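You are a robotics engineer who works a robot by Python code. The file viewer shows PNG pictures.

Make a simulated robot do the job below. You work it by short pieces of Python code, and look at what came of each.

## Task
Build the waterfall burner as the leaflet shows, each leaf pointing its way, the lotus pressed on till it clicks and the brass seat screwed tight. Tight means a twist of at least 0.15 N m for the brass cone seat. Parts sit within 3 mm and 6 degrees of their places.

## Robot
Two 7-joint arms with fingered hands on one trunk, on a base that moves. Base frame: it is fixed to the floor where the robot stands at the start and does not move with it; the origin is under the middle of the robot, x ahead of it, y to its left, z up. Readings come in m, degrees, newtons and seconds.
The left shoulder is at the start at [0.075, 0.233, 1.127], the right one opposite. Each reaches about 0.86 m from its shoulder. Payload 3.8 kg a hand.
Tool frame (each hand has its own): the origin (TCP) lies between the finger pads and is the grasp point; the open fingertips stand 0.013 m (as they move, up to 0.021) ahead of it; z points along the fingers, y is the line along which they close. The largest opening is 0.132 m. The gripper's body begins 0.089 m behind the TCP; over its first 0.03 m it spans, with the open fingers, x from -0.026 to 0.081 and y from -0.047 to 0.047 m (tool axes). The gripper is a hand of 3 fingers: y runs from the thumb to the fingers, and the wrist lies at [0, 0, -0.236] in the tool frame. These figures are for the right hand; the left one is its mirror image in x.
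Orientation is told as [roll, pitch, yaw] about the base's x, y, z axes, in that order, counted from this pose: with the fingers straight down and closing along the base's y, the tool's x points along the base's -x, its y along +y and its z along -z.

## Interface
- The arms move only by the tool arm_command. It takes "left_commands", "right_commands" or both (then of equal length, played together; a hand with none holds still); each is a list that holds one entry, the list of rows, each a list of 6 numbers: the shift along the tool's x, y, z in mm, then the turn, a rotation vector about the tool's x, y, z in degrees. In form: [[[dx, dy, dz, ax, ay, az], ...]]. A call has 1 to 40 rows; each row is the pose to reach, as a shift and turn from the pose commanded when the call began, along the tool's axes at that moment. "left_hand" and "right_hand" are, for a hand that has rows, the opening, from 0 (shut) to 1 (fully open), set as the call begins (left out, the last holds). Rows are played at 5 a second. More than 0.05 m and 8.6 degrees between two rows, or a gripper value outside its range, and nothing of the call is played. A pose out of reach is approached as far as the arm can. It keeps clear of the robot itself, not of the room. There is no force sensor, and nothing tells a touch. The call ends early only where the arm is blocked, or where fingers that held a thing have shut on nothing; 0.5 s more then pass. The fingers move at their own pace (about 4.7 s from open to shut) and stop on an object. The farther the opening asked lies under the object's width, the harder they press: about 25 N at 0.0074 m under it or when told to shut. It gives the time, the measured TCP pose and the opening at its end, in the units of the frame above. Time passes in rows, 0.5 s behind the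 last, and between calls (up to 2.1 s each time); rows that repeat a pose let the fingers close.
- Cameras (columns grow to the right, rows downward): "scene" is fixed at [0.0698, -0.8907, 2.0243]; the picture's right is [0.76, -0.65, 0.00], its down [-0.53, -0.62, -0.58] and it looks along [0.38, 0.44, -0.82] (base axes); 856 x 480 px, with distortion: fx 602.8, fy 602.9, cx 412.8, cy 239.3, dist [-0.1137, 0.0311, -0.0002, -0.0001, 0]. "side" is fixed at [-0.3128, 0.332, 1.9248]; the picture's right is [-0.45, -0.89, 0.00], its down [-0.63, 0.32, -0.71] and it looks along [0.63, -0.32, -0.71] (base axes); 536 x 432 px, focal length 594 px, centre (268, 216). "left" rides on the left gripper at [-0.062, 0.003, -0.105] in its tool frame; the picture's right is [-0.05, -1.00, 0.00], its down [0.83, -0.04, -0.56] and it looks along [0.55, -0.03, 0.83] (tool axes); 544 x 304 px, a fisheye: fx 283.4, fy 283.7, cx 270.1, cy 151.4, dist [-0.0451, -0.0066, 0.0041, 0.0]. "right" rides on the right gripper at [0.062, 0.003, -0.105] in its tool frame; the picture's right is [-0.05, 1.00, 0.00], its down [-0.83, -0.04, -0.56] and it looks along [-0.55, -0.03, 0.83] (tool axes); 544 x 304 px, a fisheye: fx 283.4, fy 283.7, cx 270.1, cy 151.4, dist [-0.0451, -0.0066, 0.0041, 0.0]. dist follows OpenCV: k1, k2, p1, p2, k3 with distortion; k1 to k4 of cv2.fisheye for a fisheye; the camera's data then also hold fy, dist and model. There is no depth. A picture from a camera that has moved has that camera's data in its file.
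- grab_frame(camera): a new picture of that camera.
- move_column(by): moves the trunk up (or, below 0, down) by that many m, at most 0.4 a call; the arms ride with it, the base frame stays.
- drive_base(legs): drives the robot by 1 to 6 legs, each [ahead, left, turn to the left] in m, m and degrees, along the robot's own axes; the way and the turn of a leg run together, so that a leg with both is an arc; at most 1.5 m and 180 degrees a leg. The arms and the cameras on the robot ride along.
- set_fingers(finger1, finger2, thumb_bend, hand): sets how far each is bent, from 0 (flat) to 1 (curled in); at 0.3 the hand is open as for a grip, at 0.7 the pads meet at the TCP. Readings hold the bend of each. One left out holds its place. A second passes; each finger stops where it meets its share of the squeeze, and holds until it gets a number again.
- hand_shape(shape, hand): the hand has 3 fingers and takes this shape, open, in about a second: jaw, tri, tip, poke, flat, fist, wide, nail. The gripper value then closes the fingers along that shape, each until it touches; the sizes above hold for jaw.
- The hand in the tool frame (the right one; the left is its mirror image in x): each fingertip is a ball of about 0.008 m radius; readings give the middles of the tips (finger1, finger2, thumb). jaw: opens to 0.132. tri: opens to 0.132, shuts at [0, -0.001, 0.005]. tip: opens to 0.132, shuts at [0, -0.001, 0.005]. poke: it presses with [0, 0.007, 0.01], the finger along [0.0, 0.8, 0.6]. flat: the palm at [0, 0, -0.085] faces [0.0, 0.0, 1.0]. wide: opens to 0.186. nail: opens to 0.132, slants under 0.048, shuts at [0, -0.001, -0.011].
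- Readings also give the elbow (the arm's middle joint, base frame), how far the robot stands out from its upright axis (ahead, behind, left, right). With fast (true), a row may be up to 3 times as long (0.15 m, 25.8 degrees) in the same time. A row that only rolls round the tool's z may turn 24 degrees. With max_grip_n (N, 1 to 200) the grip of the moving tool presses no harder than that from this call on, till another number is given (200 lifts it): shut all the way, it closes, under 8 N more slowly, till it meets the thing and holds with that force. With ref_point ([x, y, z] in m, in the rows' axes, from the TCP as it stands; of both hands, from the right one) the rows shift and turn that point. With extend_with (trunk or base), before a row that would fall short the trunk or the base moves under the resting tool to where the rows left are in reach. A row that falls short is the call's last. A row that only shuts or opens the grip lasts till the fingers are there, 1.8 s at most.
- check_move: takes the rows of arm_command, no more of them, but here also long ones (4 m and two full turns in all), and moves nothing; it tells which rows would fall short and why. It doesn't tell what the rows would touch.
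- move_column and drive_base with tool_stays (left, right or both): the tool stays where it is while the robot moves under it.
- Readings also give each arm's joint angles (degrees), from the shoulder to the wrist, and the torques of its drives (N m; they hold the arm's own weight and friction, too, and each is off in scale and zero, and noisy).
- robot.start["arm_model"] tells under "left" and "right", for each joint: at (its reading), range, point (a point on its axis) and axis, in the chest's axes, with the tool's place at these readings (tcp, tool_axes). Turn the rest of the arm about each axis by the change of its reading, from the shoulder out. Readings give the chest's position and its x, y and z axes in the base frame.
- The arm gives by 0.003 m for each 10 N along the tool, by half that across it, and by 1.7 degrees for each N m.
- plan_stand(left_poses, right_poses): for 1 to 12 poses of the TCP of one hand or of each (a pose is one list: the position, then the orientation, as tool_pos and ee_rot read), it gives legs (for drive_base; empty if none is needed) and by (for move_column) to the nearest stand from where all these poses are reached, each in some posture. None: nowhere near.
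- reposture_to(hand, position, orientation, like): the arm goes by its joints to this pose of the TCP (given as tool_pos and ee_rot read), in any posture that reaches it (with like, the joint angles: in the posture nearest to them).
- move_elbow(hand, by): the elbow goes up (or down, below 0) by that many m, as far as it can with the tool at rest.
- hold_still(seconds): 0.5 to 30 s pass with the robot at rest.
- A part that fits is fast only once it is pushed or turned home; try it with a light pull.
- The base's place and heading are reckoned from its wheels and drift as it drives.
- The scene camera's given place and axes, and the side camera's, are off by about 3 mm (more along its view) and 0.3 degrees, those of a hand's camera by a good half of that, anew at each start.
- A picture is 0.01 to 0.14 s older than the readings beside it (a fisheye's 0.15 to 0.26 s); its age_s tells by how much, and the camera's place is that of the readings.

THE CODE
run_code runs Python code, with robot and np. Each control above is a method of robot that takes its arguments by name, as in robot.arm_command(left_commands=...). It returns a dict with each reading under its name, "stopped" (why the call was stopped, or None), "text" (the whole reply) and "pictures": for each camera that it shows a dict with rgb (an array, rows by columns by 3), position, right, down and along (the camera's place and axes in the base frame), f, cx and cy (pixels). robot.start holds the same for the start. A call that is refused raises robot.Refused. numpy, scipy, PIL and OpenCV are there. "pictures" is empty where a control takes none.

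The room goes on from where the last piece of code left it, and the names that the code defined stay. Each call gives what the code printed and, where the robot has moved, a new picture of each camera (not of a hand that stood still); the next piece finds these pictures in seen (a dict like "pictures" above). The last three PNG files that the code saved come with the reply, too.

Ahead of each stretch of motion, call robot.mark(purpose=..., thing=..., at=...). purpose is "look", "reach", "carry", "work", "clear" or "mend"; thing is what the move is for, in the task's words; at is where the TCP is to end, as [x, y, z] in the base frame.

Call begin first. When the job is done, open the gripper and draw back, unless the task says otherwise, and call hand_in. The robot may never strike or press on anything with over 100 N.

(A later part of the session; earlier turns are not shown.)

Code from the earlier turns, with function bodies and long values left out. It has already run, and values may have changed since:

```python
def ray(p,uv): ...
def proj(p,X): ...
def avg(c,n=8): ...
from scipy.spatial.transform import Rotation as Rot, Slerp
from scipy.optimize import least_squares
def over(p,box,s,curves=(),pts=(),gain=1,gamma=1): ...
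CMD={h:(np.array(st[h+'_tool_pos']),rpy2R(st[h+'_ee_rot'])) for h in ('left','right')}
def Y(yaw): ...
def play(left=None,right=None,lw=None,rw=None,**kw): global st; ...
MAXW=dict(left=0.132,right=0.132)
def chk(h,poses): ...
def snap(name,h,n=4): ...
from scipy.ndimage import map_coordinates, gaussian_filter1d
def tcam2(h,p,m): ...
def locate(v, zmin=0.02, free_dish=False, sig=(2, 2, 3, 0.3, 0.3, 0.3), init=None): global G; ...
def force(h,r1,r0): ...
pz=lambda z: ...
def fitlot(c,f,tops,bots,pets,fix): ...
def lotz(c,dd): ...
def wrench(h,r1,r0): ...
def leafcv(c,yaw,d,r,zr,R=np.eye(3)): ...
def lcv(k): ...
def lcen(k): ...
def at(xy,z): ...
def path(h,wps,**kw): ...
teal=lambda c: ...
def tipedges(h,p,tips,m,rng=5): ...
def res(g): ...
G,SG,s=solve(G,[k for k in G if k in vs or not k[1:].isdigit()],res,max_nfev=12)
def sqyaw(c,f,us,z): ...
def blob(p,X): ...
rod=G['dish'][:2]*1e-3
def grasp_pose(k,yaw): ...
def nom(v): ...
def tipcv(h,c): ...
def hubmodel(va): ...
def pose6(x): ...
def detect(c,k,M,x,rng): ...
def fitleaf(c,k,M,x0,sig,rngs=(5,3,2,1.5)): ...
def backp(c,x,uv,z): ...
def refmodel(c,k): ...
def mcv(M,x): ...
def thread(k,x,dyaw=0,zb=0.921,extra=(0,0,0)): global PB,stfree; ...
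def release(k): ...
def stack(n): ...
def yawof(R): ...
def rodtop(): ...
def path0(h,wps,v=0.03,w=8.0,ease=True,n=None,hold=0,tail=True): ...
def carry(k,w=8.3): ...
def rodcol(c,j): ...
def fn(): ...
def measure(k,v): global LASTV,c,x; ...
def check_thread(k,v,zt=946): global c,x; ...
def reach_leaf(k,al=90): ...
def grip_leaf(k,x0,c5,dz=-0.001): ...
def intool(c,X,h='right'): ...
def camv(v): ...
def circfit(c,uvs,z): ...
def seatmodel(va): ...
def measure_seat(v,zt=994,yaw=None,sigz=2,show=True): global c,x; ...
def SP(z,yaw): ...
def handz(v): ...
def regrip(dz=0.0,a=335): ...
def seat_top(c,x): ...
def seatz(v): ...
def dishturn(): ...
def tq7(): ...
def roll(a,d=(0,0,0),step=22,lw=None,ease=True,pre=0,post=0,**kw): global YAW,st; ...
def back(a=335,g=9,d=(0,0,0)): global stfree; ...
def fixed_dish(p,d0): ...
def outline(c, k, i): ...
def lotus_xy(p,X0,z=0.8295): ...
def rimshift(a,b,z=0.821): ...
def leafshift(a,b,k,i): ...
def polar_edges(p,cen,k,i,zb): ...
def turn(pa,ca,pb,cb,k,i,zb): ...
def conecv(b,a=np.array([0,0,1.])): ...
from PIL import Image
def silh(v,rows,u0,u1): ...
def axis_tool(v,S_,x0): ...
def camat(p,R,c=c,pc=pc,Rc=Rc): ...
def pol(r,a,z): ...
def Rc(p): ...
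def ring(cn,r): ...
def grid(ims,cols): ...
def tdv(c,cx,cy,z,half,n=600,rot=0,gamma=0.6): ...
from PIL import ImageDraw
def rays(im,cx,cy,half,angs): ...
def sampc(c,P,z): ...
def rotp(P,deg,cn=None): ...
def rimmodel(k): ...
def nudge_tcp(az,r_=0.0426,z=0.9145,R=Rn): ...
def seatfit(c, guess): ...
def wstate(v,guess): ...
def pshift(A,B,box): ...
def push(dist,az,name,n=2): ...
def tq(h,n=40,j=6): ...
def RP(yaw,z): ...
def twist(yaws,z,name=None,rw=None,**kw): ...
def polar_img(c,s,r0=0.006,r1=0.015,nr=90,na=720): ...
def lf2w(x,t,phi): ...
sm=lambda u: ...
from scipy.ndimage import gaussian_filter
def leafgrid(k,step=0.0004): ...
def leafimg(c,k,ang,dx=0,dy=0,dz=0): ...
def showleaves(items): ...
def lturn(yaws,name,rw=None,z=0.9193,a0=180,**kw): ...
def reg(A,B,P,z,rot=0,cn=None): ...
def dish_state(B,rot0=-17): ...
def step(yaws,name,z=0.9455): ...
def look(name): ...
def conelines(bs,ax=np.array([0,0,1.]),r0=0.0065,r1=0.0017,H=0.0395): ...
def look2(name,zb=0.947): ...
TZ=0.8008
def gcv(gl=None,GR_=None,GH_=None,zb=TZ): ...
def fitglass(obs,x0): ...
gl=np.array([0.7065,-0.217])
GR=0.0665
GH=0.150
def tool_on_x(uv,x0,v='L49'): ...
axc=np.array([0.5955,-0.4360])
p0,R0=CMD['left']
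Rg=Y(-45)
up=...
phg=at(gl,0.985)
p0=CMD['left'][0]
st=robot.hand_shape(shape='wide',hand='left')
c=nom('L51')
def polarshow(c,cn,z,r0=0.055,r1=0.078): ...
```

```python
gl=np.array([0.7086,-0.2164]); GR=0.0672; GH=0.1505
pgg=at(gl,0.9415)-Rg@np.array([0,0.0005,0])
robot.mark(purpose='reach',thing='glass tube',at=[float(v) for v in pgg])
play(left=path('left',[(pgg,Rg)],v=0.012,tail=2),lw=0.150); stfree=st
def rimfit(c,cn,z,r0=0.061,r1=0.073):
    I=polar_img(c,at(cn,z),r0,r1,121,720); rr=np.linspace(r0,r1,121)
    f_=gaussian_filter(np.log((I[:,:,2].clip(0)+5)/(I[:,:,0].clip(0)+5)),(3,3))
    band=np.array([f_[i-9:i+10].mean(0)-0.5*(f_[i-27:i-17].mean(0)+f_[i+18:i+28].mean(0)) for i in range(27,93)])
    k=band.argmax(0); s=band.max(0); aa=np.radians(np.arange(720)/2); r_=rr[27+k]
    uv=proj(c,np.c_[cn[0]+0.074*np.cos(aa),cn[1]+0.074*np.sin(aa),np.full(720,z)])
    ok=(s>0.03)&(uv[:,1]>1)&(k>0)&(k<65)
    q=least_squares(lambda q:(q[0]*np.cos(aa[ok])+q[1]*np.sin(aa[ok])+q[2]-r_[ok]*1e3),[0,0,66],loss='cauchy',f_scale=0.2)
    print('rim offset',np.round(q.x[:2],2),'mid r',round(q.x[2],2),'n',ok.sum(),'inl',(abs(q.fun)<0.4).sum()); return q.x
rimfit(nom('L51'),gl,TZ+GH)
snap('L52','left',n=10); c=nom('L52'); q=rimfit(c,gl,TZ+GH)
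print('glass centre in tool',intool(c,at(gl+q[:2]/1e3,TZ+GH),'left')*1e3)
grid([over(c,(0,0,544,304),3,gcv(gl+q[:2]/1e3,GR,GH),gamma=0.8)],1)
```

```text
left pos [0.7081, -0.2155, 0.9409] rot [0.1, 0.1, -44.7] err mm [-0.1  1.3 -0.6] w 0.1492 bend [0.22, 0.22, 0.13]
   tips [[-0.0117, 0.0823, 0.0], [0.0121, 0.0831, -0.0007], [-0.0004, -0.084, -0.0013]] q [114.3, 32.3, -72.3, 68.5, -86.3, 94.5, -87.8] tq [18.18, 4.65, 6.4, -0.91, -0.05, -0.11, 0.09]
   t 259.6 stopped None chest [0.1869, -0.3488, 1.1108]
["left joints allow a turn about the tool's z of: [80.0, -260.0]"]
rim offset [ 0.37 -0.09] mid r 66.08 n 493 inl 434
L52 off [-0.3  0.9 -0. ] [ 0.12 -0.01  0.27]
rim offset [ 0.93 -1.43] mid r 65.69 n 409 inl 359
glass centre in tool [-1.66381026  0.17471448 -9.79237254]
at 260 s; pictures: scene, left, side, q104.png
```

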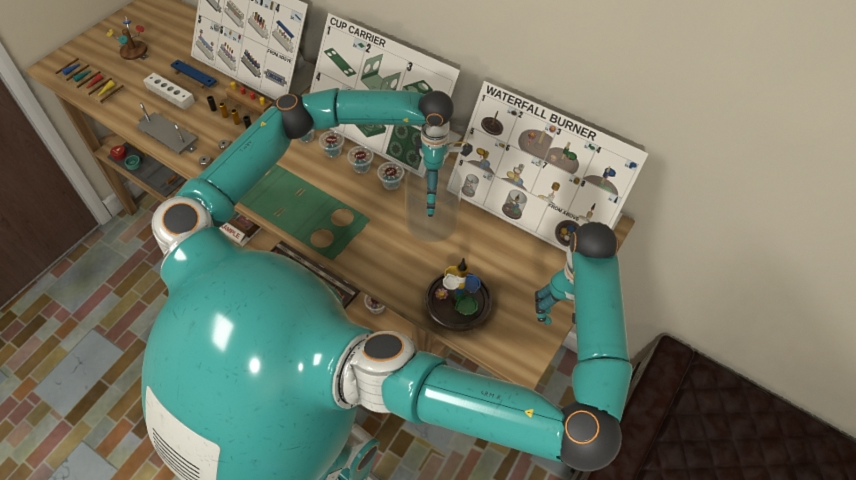

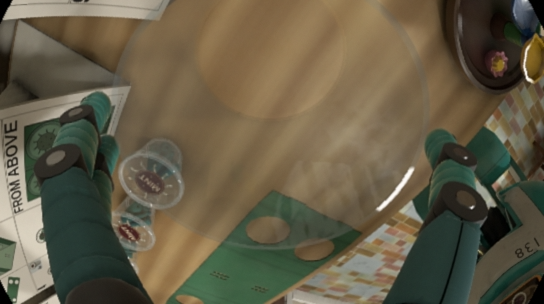

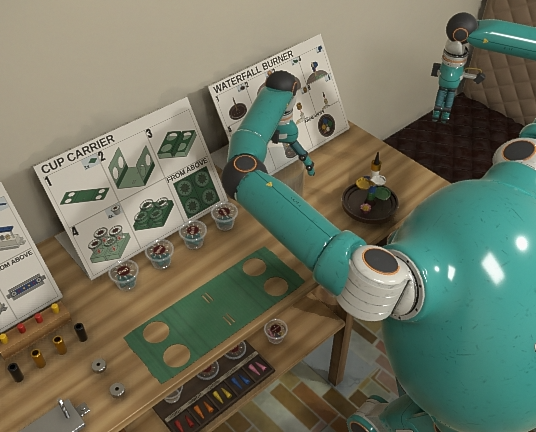

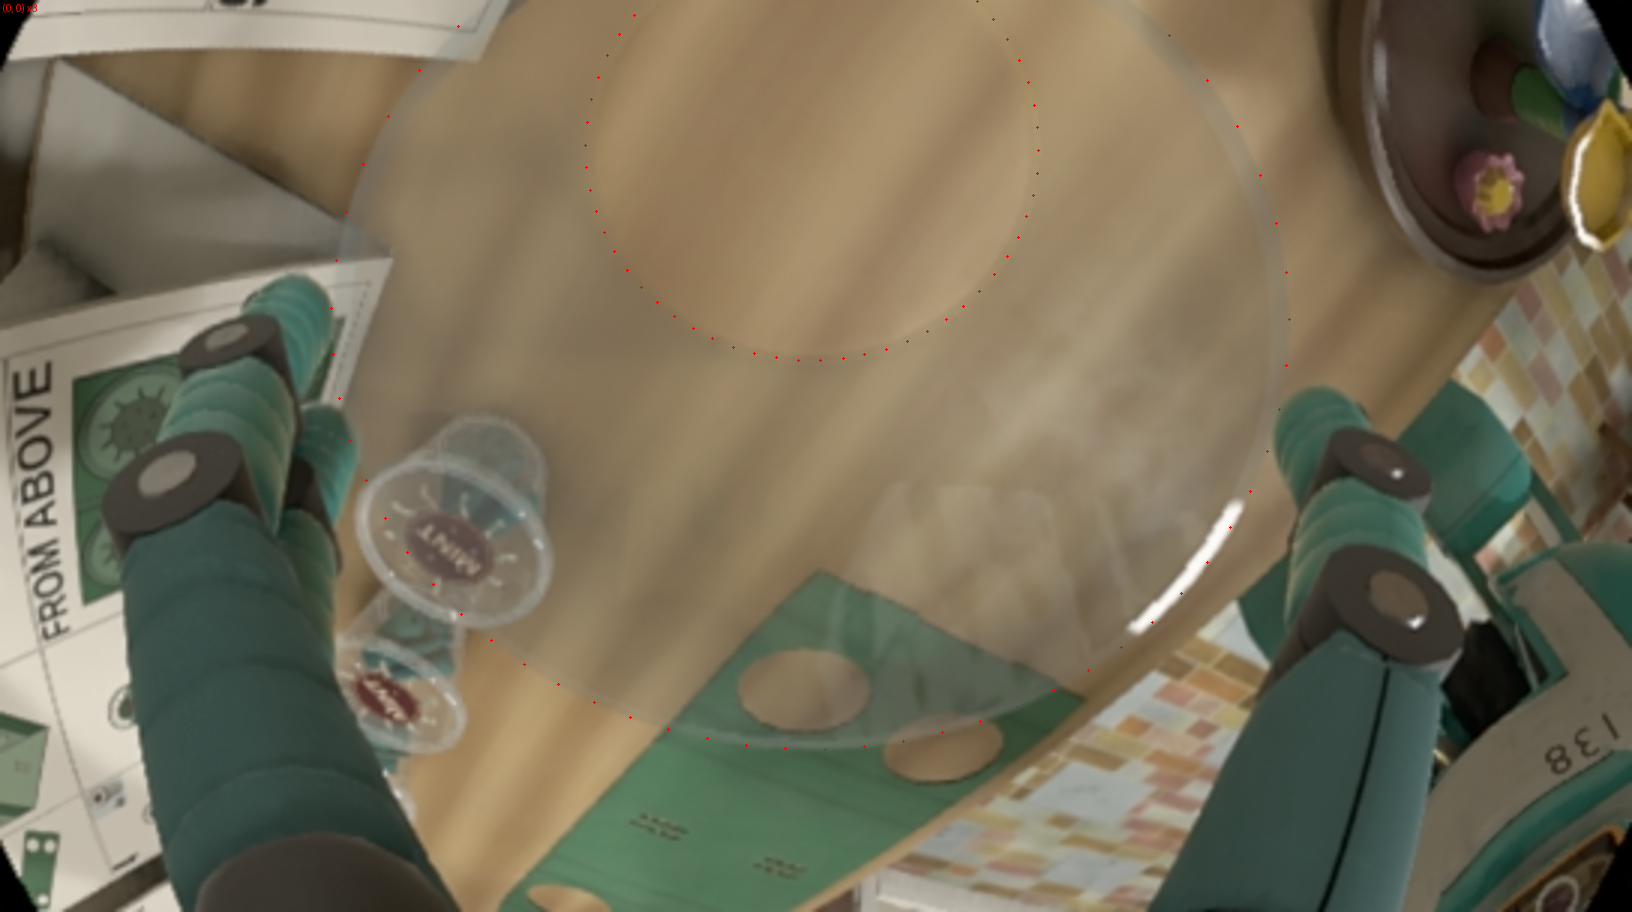

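```python
p0,R0=CMD['left']; p1=p0+R0@np.array([-0.0013,-0.0003,0.0005])
robot.mark(purpose='reach',thing='glass tube',at=[float(v) for v in p1])
play(left=[(p1,R0)]*4,lw=0.10,max_grip_n=20); print('force',force('left',st,stfree))
snap('L53','left',n=10); c=nom('L53'); q=rimfit(c,gl,TZ+GH)
print('glass centre in tool',intool(c,at(gl+q[:2]/1e3,TZ+GH),'left')*1e3)
grid([over(c,(0,0,544,304),3,gcv(gl+q[:2]/1e3,GR,GH),gamma=0.8)],1)
```

```text
left pos [0.7083, -0.2151, 0.9416] rot [0.0, 0.1, -44.7] err mm [-0.7  2.8  0.6] w 0.1272 bend [0.31, 0.32, 0.31]
   tips [[-0.0116, 0.0731, 0.0049], [0.0121, 0.0722, 0.0044], [0.0003, -0.0769, 0.0033]] q [114.3, 32.1, -72.2, 68.0, -86.3, 94.4, -88.1] tq [16.81, 3.49, 5.73, -0.76, 0.22, 0.03, 0.01]
   t 260.8 stopped None chest [0.1869, -0.3487, 1.1109]
["left joints allow a turn about the tool's z of: [80.0, -260.0]"]
force [1.2 0.4 2.5]
L53 off [-2.2  1.6  0.2] [-0.02  0.09  0.38]
rim offset [ 0.34 -2.53] mid r 65.51 n 375 inl 296
glass centre in tool [ -0.71734458  -0.7207643  -10.29387486]
at 261 s; pictures: scene, left, side, q105.png
```

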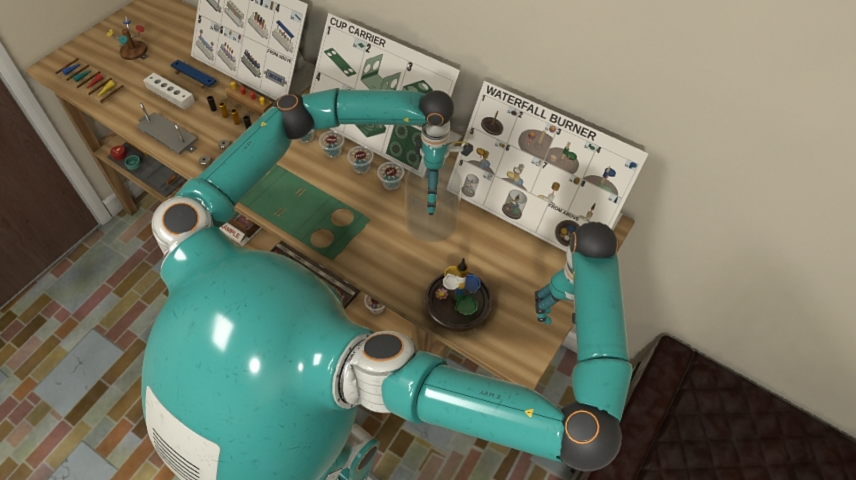

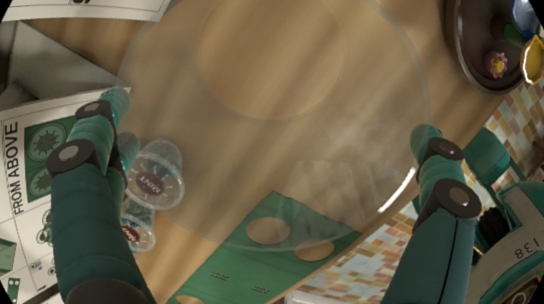

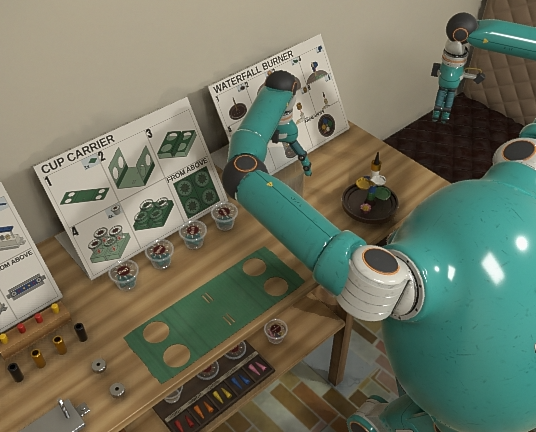

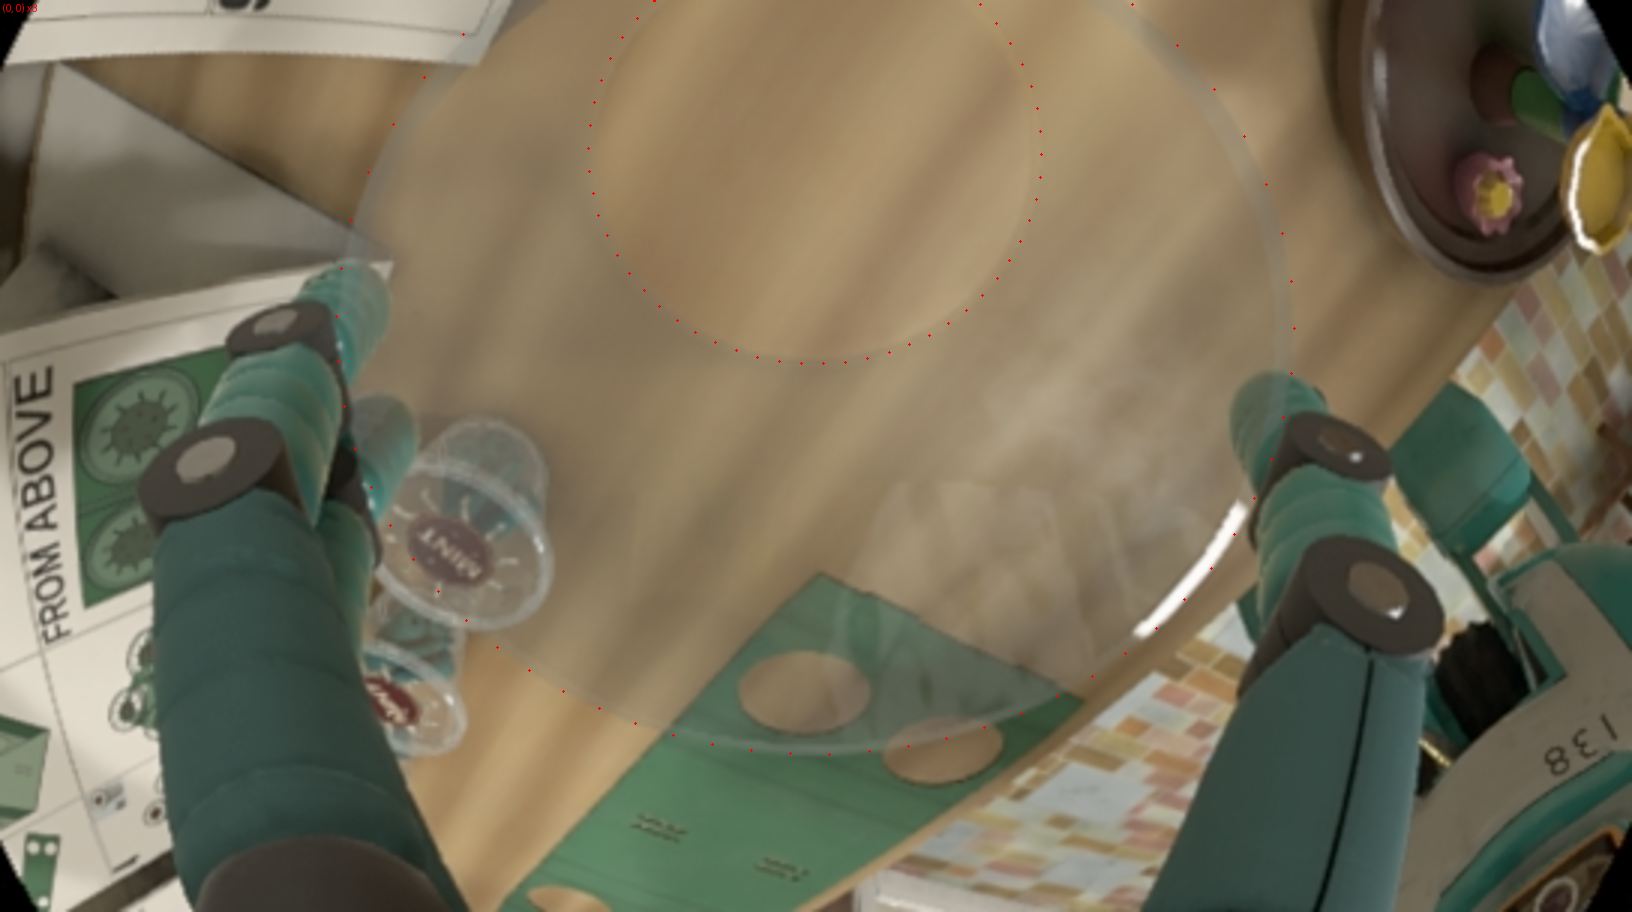

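```python
p0,R0=CMD['left']; pgrasp=p0.copy()
robot.mark(purpose='carry',thing='glass tube',at=[float(axc[0]),float(axc[1]),0.957])
play(left=[(p0+np.array([0,0,dz]),R0) for dz in (0.002,0.006,0.010,0.012,0.012)]); print('force',force('left',st,stfree))
def rim3d(v,x0=(-0.7,-0.7,-10.3,0,0),R_mid=65.7):
    # top rim in the tool frame: centre (mm) and tilt (deg)
    c=nom(v); o=intool(c,np.array(c['position']),'left')
    Bm=np.array([intool(c,np.array(c['position'])+e,'left')-o for e in np.eye(3)])  # rows: base axes in tool
    toB=lambda P:(P-o)@Bm.T+np.array(c['position'])
    aa=np.radians(np.arange(720)/2); rr=np.linspace(-6,6,121)
    def pts(x,r_,h=0):
        Rm=Rot.from_rotvec(np.radians([x[3],x[4],0])).as_matrix()
        return toB((np.stack([r_*np.cos(aa),r_*np.sin(aa),h+0*r_*aa],-1).reshape(-1,3)@Rm.T+np.array(x[:3]))/1e3)
    uv=proj(c,pts(x0,R_mid+rr[:,None])); I=np.stack([map_coordinates(c['rgb'][:,:,i].astype(float),[uv[:,1],uv[:,0]],order=1,mode='nearest') for i in range(3)],1).reshape(121,720,3); uv=uv.reshape(121,720,2)
    f_=gaussian_filter(np.log((I[:,:,2]+5)/(I[:,:,0]+5)),(3,3))
    band=np.array([f_[i-9:i+10].mean(0)-0.5*(f_[i-27:i-17].mean(0)+f_[i+18:i+28].mean(0)) for i in range(27,93)])
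    k=band.argmax(0); ok=(band.max(0)>0.03)&(uv[-1,:,1]>1)&(k>0)&(k<65); E=uv[27+k,np.arange(720)][ok]
    nn=uv[70]-uv[50]; tg=np.roll(uv[60],-1,0)-np.roll(uv[60],1,0); nn=np.c_[-tg[:,1],tg[:,0]]; nn=(nn/np.linalg.norm(nn,axis=1)[:,None])[ok]
    s=least_squares(lambda x:((proj(c,pts(x,R_mid+0*aa))[ok]-E)*nn).sum(1),np.array(x0,float)+1e-3,loss='cauchy',f_scale=0.3)
    Rm=Rot.from_rotvec(np.radians([s.x[3],s.x[4],0])).as_matrix()
    print(v,'rim',np.round(s.x,2),'inl',(abs(s.fun)<0.6).sum(),'bottom',np.round(s.x[:3]+Rm@[0,0,150.5],2)); return s.x,pts
x52,_=rim3d('L52',(-1.6,0.2,-9.8,0,0)); x53,_=rim3d('L53')
snap('L54','left',n=10); x54,pts_=rim3d('L54')
grid([over(nom('L54'),(0,0,544,304),3,[pts_(x54,67.0+np.zeros(720))[::10],pts_(x54,64.4+np.zeros(720),150.5)[::10]],gamma=0.8)],1)
```

```text
left pos [0.7087, -0.2164, 0.9531] rot [0.1, 0.1, -44.7] err mm [-0.3  1.5  0.1] w 0.1272 bend [0.31, 0.32, 0.31]
   tips [[-0.0125, 0.0725, 0.0047], [0.0118, 0.0714, 0.0046], [0.0003, -0.0769, 0.0033]] q [115.4, 32.1, -71.8, 67.5, -85.8, 95.5, -88.2] tq [19.31, 5.04, 6.96, -1.04, -0.05, -0.13, 0.07]
   t 262.3 stopped None chest [0.187, -0.3487, 1.1108]
["left joints allow a turn about the tool's z of: [80.0, -260.0]"]
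force [-0.1  0.  -2.1]
L52 rim [-1.77  0.29 -9.71  0.38  0.04] inl 377 bottom [ -1.67  -0.71 140.79]
L53 rim [ -0.6   -0.75 -10.05   0.18  -0.05] inl 366 bottom [ -0.73  -1.23 140.45]
L54 off [-0.4  0.8  0.3] [-0.01 -0.05  0.24]
L54 rim [-0.48 -1.18 -9.77 -0.32  0.71] inl 370 bottom [  1.38  -0.34 140.72]
at 262 s; pictures: scene, left, side, q106.png
```

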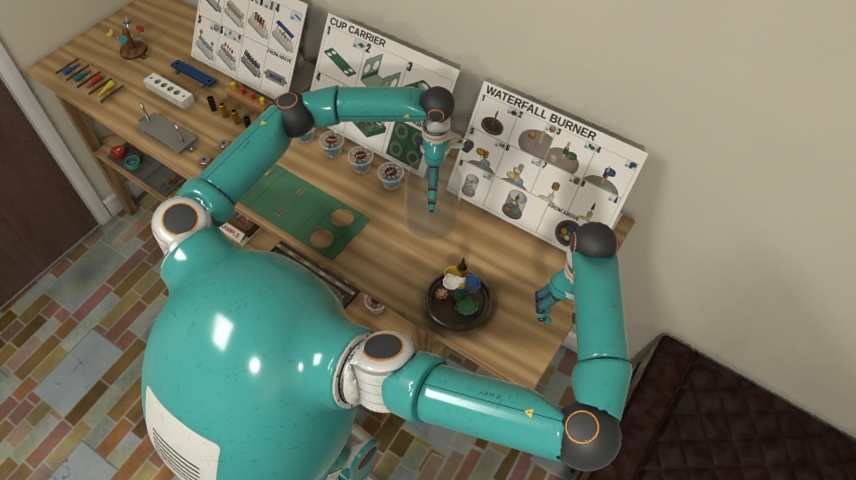

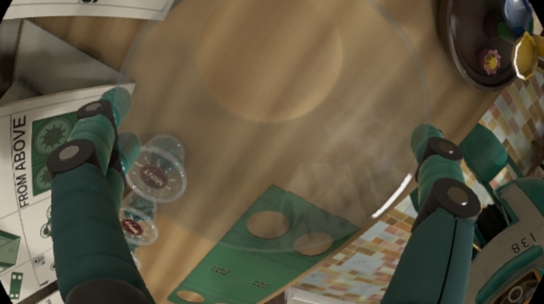

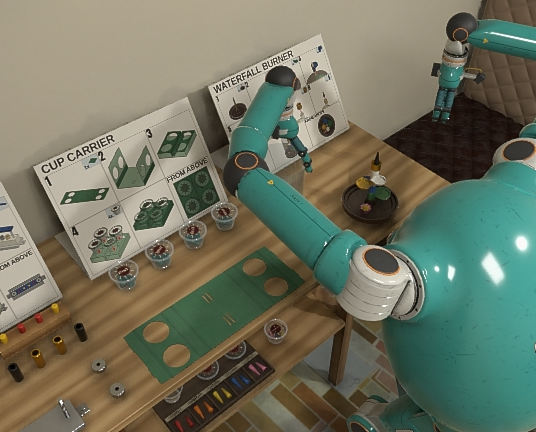

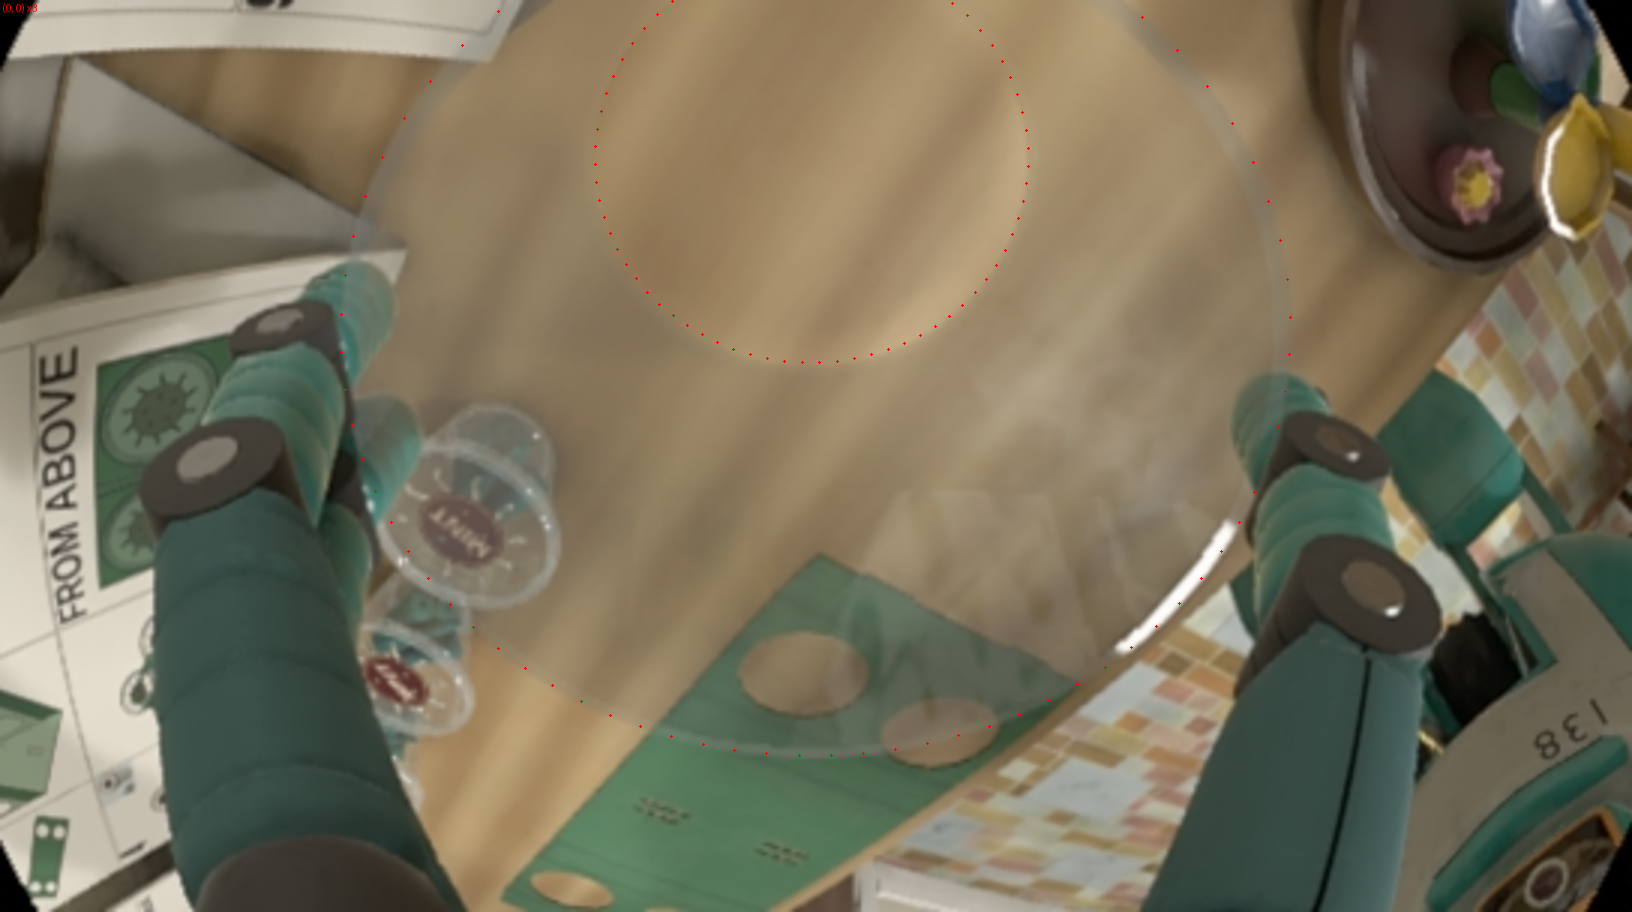

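```python
p0,R0=CMD['left']; GB=np.array([0.0003,-0.0008,0])
pc_=(at(axc,0)-R0@GB)[:2]; dv=p0[:2]-pc_; dv/=np.linalg.norm(dv)
wps=[(at(p0[:2]-dv*0.012,1.02),R0),(at(pc_+dv*0.17,1.12),R0),(at(pc_+dv*0.09,1.152),R0),(at(pc_+dv*0.025,1.146),R0),(at(pc_,1.10),R0)]
poses=path('left',wps,v=0.024,tail=2)
for p,R in poses: print(np.round(p,3),'dist',round(np.linalg.norm(p[:2]-pc_),3),'bottom',round(p[2]-0.1405,3))
chk('left',poses)
```

```text
[ 0.709 -0.218  0.961] dist 0.245 bottom 0.82
[ 0.708 -0.22   0.976] dist 0.243 bottom 0.836
[ 0.706 -0.224  0.999] dist 0.239 bottom 0.859
[ 0.703 -0.229  1.021] dist 0.233 bottom 0.88
[ 0.7   -0.235  1.042] dist 0.225 bottom 0.902
[ 0.695 -0.245  1.064] dist 0.215 bottom 0.924
[ 0.689 -0.256  1.085] dist 0.202 bottom 0.945
[ 0.683 -0.269  1.104] dist 0.188 bottom 0.963
[ 0.675 -0.283  1.118] dist 0.172 bottom 0.978
[ 0.667 -0.298  1.13 ] dist 0.155 bottom 0.99
[ 0.658 -0.317  1.141] dist 0.133 bottom 1.001
[ 0.647 -0.337  1.149] dist 0.111 bottom 1.009
[ 0.637 -0.358  1.152] dist 0.088 bottom 1.011
[ 0.625 -0.38   1.151] dist 0.063 bottom 1.011
[ 0.614 -0.401  1.149] dist 0.039 bottom 1.008
[ 0.606 -0.417  1.144] dist 0.021 bottom 1.004
[ 0.6   -0.428  1.128] dist 0.009 bottom 0.987
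[ 0.597 -0.433  1.111] dist 0.003 bottom 0.97
[ 0.596 -0.435  1.101] dist 0.0 bottom 0.961
[ 0.596 -0.436  1.1  ] dist 0.0 bottom 0.96
[ 0.596 -0.436  1.1  ] dist 0.0 bottom 0.96
every row is in reach
left fingertips at the last pose, as now bent (base frame): [[0.655, -0.392, 1.094], [0.638, -0.375, 1.095], [0.542, -0.489, 1.096]]
at 262 s; pictures: scene, side
```

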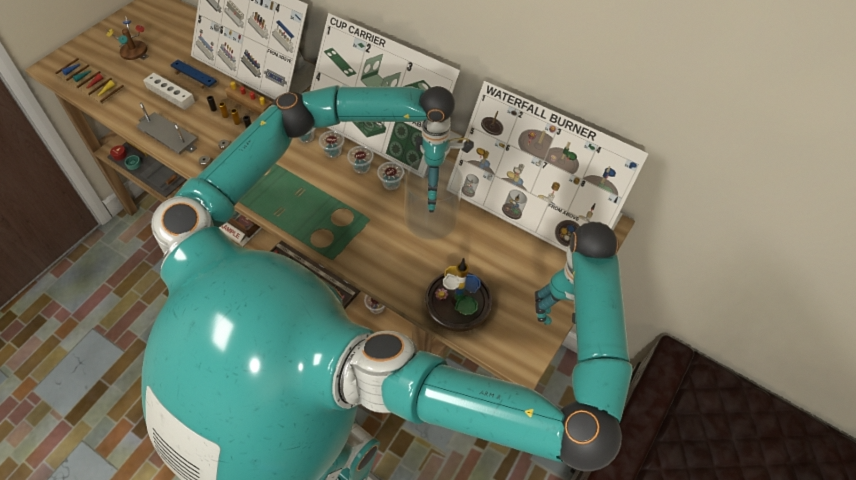

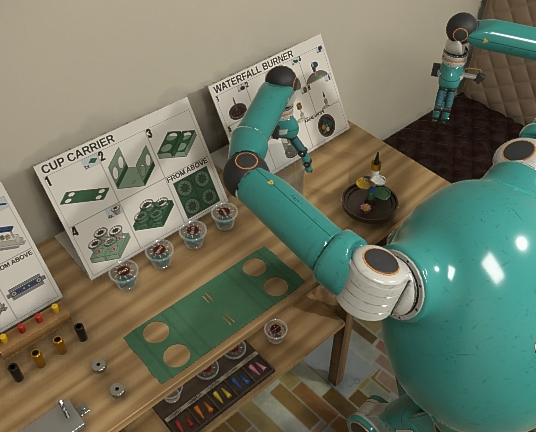

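```python
play(left=poses)
snap('L55','left',n=10); x55,pts_=rim3d('L55')
try:
    locate('L55',zmin=0.2,sig=(8,8,3,.01,.01,.4),init=G['L44']); c=camv('L55')
    print('dish in tool',intool(c,at(rod,0.816),'left')*1e3)
except Exception as e: print(e)
grid([over(nom('L55'),(100,0,444,270),3,[pts_(x55,67.0+np.zeros(720))[::10],pts_(x55,64.4+np.zeros(720),150.5)[::10]],gamma=0.7),over(avg('side',6),(320,60,440,230),5,gamma=0.7)],2)
```

```text
left pos [0.5972, -0.4346, 1.0983] rot [0.1, 0.1, -44.7] err mm [ 0.9  1.  -1.7] w 0.1277 bend [0.31, 0.32, 0.3]
   tips [[-0.0117, 0.0735, 0.0052], [0.0127, 0.0714, 0.0039], [0.0003, -0.0769, 0.0033]] q [141.8, 11.4, -72.9, 58.4, -66.3, 100.4, -67.9] tq [15.15, 7.63, 5.77, -3.32, -0.04, -0.13, 0.04]
   t 266.6 stopped None chest [0.187, -0.3488, 1.1109]
["left joints allow a turn about the tool's z of: [100.0, -260.0]"]
L55 off [-0.  -1.  -1.1] [ 0.11 -0.02  0.28]
L55 rim [  0.48  -0.96 -10.18  -1.6   -0.42] inl 226 bottom [ -0.63   3.26 140.26]
L55 dev [ 7.59  0.77  0.04 -0.    0.   -0.01] sd [0.36 0.31 1.05 0.01 0.01 0.39] n 59 med 0.09
dish in tool [  0.83904692  -2.15562164 284.07513037]
at 267 s; pictures: scene, left, side
```

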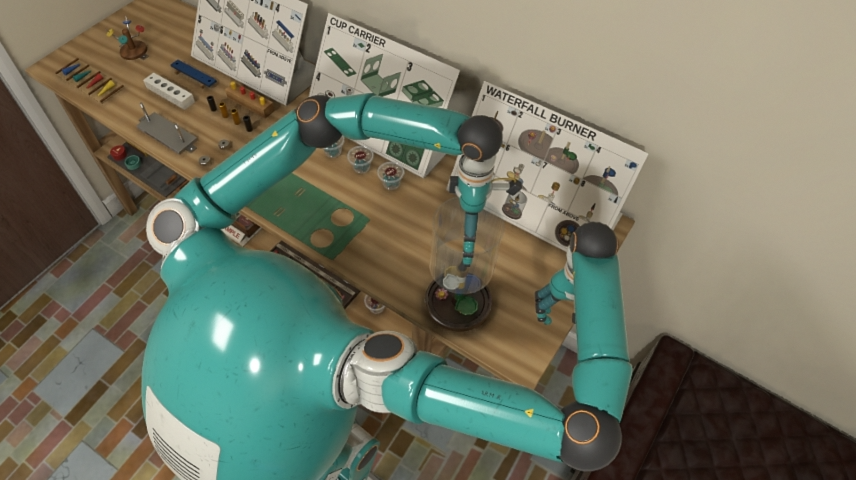

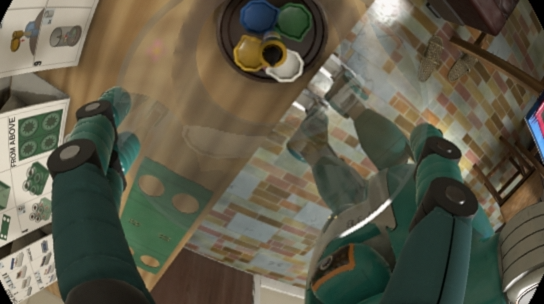

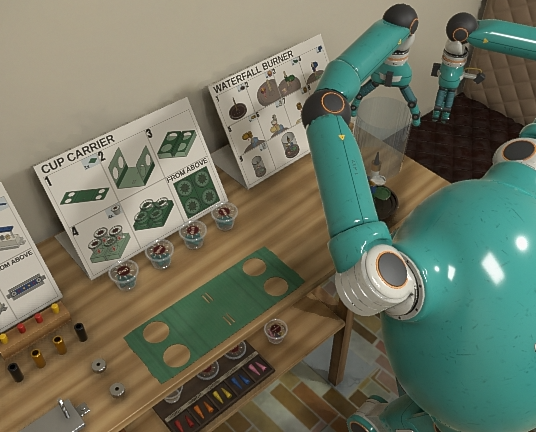

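```python
def toolring(v,cn,r_):
    c=nom(v); o=intool(c,np.array(c['position']),'left')
    Bm=np.array([intool(c,np.array(c['position'])+e,'left')-o for e in np.eye(3)])
    return (ring(np.array(cn)/1e3,r_/1e3)-o)@Bm.T+np.array(c['position'])
def botshow(v,cn=(0,0,140.5)):
    P=toolring(v,cn,0.001)[0]; return polarshow(nom(v),P[:2],P[2])
grid(botshow('L54')+botshow('L55'),1)
grid([over(nom('L55'),(100,0,444,270),4,[toolring('L55',x54[:3],67.0),toolring('L55',(1.0,-0.5,140.5),64.4)],gamma=0.7)],1)
```

```text
at 267 s; pictures: q108.png, q109.png
```

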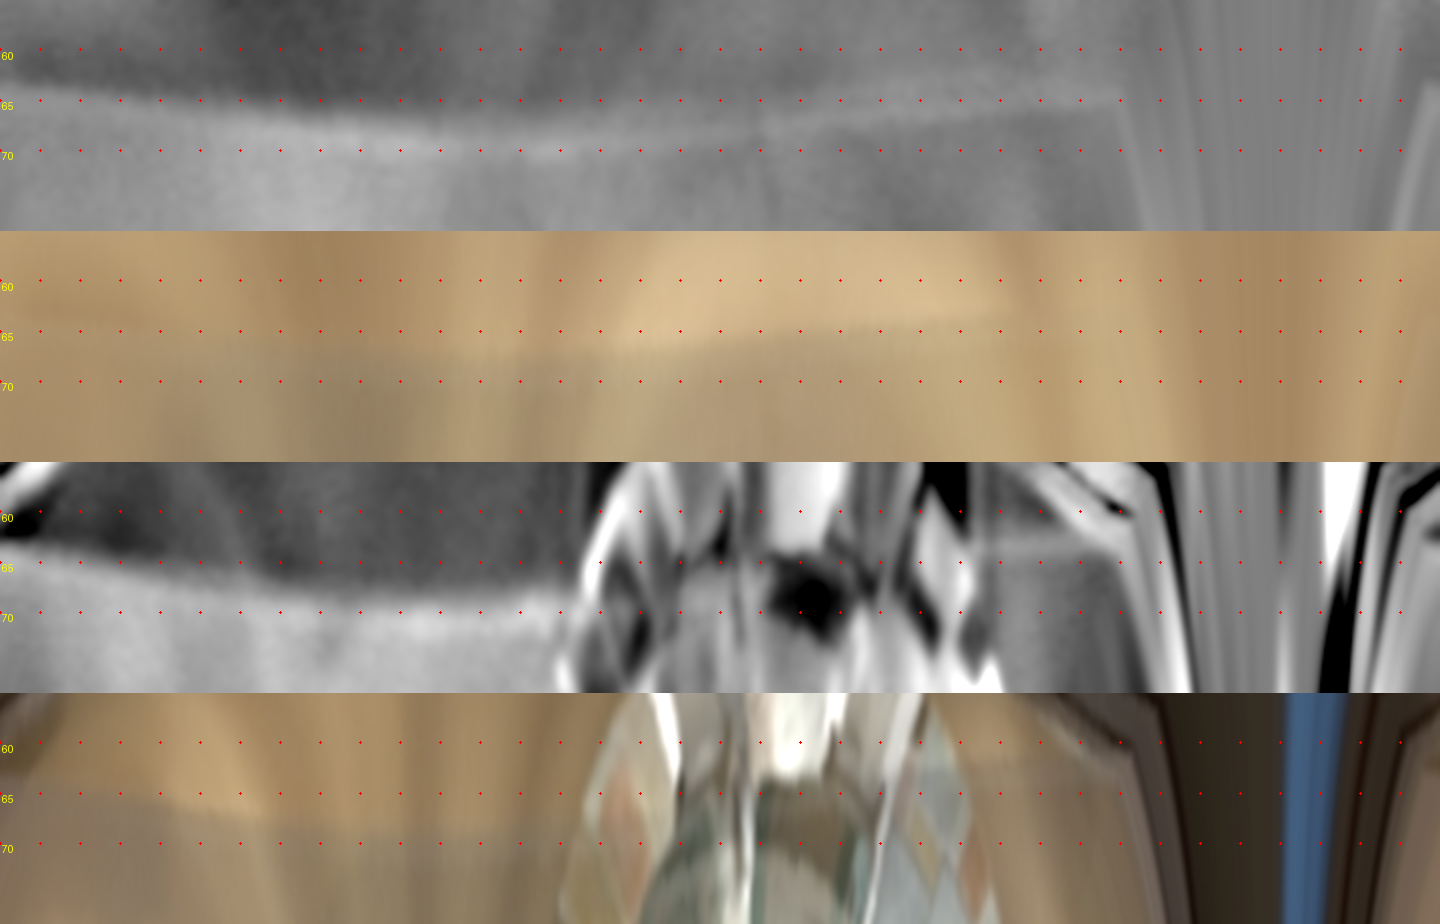

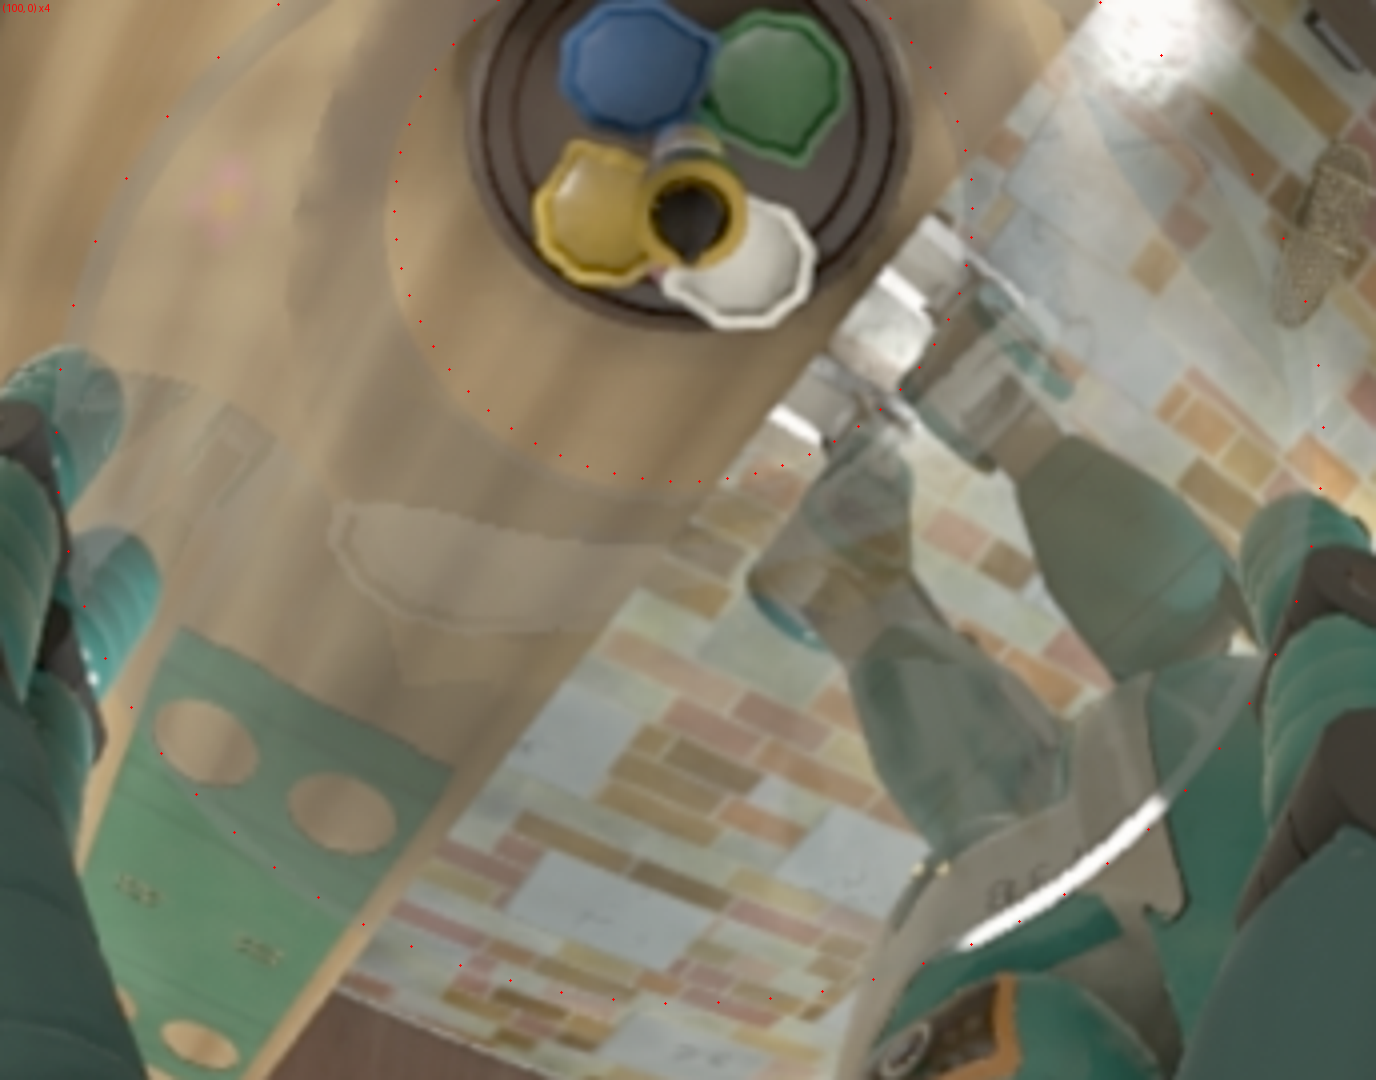

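```python
axc=np.array([0.5953,-0.4357])
top=np.array([-0.3,-1.0,-10.0]); bot=np.array([3.4,1.3,140.5])
def upright(top,bot,Rbase):
    a_=(bot-top)/np.linalg.norm(bot-top); rv=np.cross(a_,[0,0,1.]); return Rbase@Rot.from_rotvec(rv).as_matrix()
R1=upright(top,bot,Y(-45)); print(R1@(bot-top))
p1=at(axc,0.833)-R1@bot/1e3; print(p1)
p0,R0=CMD['left']
robot.mark(purpose='carry',thing='glass tube',at=[float(p1[0]),float(p1[1]),0.957])
poses=path('left',[(at(p1[:2],1.05),R1),(p1,R1)],v=0.014,tail=2); print(len(poses))
play(left=poses); sthold=st
def gl_look(name):
    snap(name,'left',n=12); x,_=rim3d(name)
    locate(name,zmin=0.2,sig=(8,8,3,.01,.01,.4),init=G['L44']); c=camv(name)
    print('dish in tool',intool(c,at(rod,0.816),'left')*1e3)
    zb=CMD['left'][0][2]-0.1405+G[name][2]/1e3; print('bottom z',zb)
    grid(polarshow(c,rod,zb),1)
    grid([over(c,(170,0,370,140),8,[ring(at(rod,zb),0.0644)],gamma=0.6)],1)
    return c
c=gl_look('L56')
```

```text
[-1.38192637e-04  5.92254160e-04 -1.50563043e+02]
[ 0.59586093 -0.43506342  0.97354458]
14
left pos [0.5936, -0.434, 0.9718] rot [-0.8, -1.2, -44.8] err mm [-2.3  1.1 -1.7] w 0.1271 bend [0.31, 0.32, 0.3]
   tips [[-0.0117, 0.0735, 0.0052], [0.0121, 0.0725, 0.0027], [0.0003, -0.0756, 0.0038]] q [129.9, 13.1, -78.5, 74.0, -74.0, 87.0, -60.6] tq [15.85, 6.68, 7.0, -2.22, -0.09, -0.21, 0.11]
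   t 269.7 stopped None chest [0.187, -0.3488, 1.1109]
["left joints allow a turn about the tool's z of: [110.0, -270.0]"]
L56 off [-0.8  1.3 -2.6] [0.06 0.08 0.09]
L56 rim [-0.63 -0.79 -9.58 -1.04  1.67] inl 270 bottom [  3.77   1.95 140.83]
L56 dev [ 6.84  1.39 -0.22  0.   -0.   -0.08] sd [0.11 0.09 0.23 0.01 0.01 0.41] n 104 med 0.16
dish in tool [  3.15421234   0.51736933 157.3208992 ]
bottom z 0.8328215443298176
at 270 s; pictures: scene, left, side, q110.png, q111.png
```

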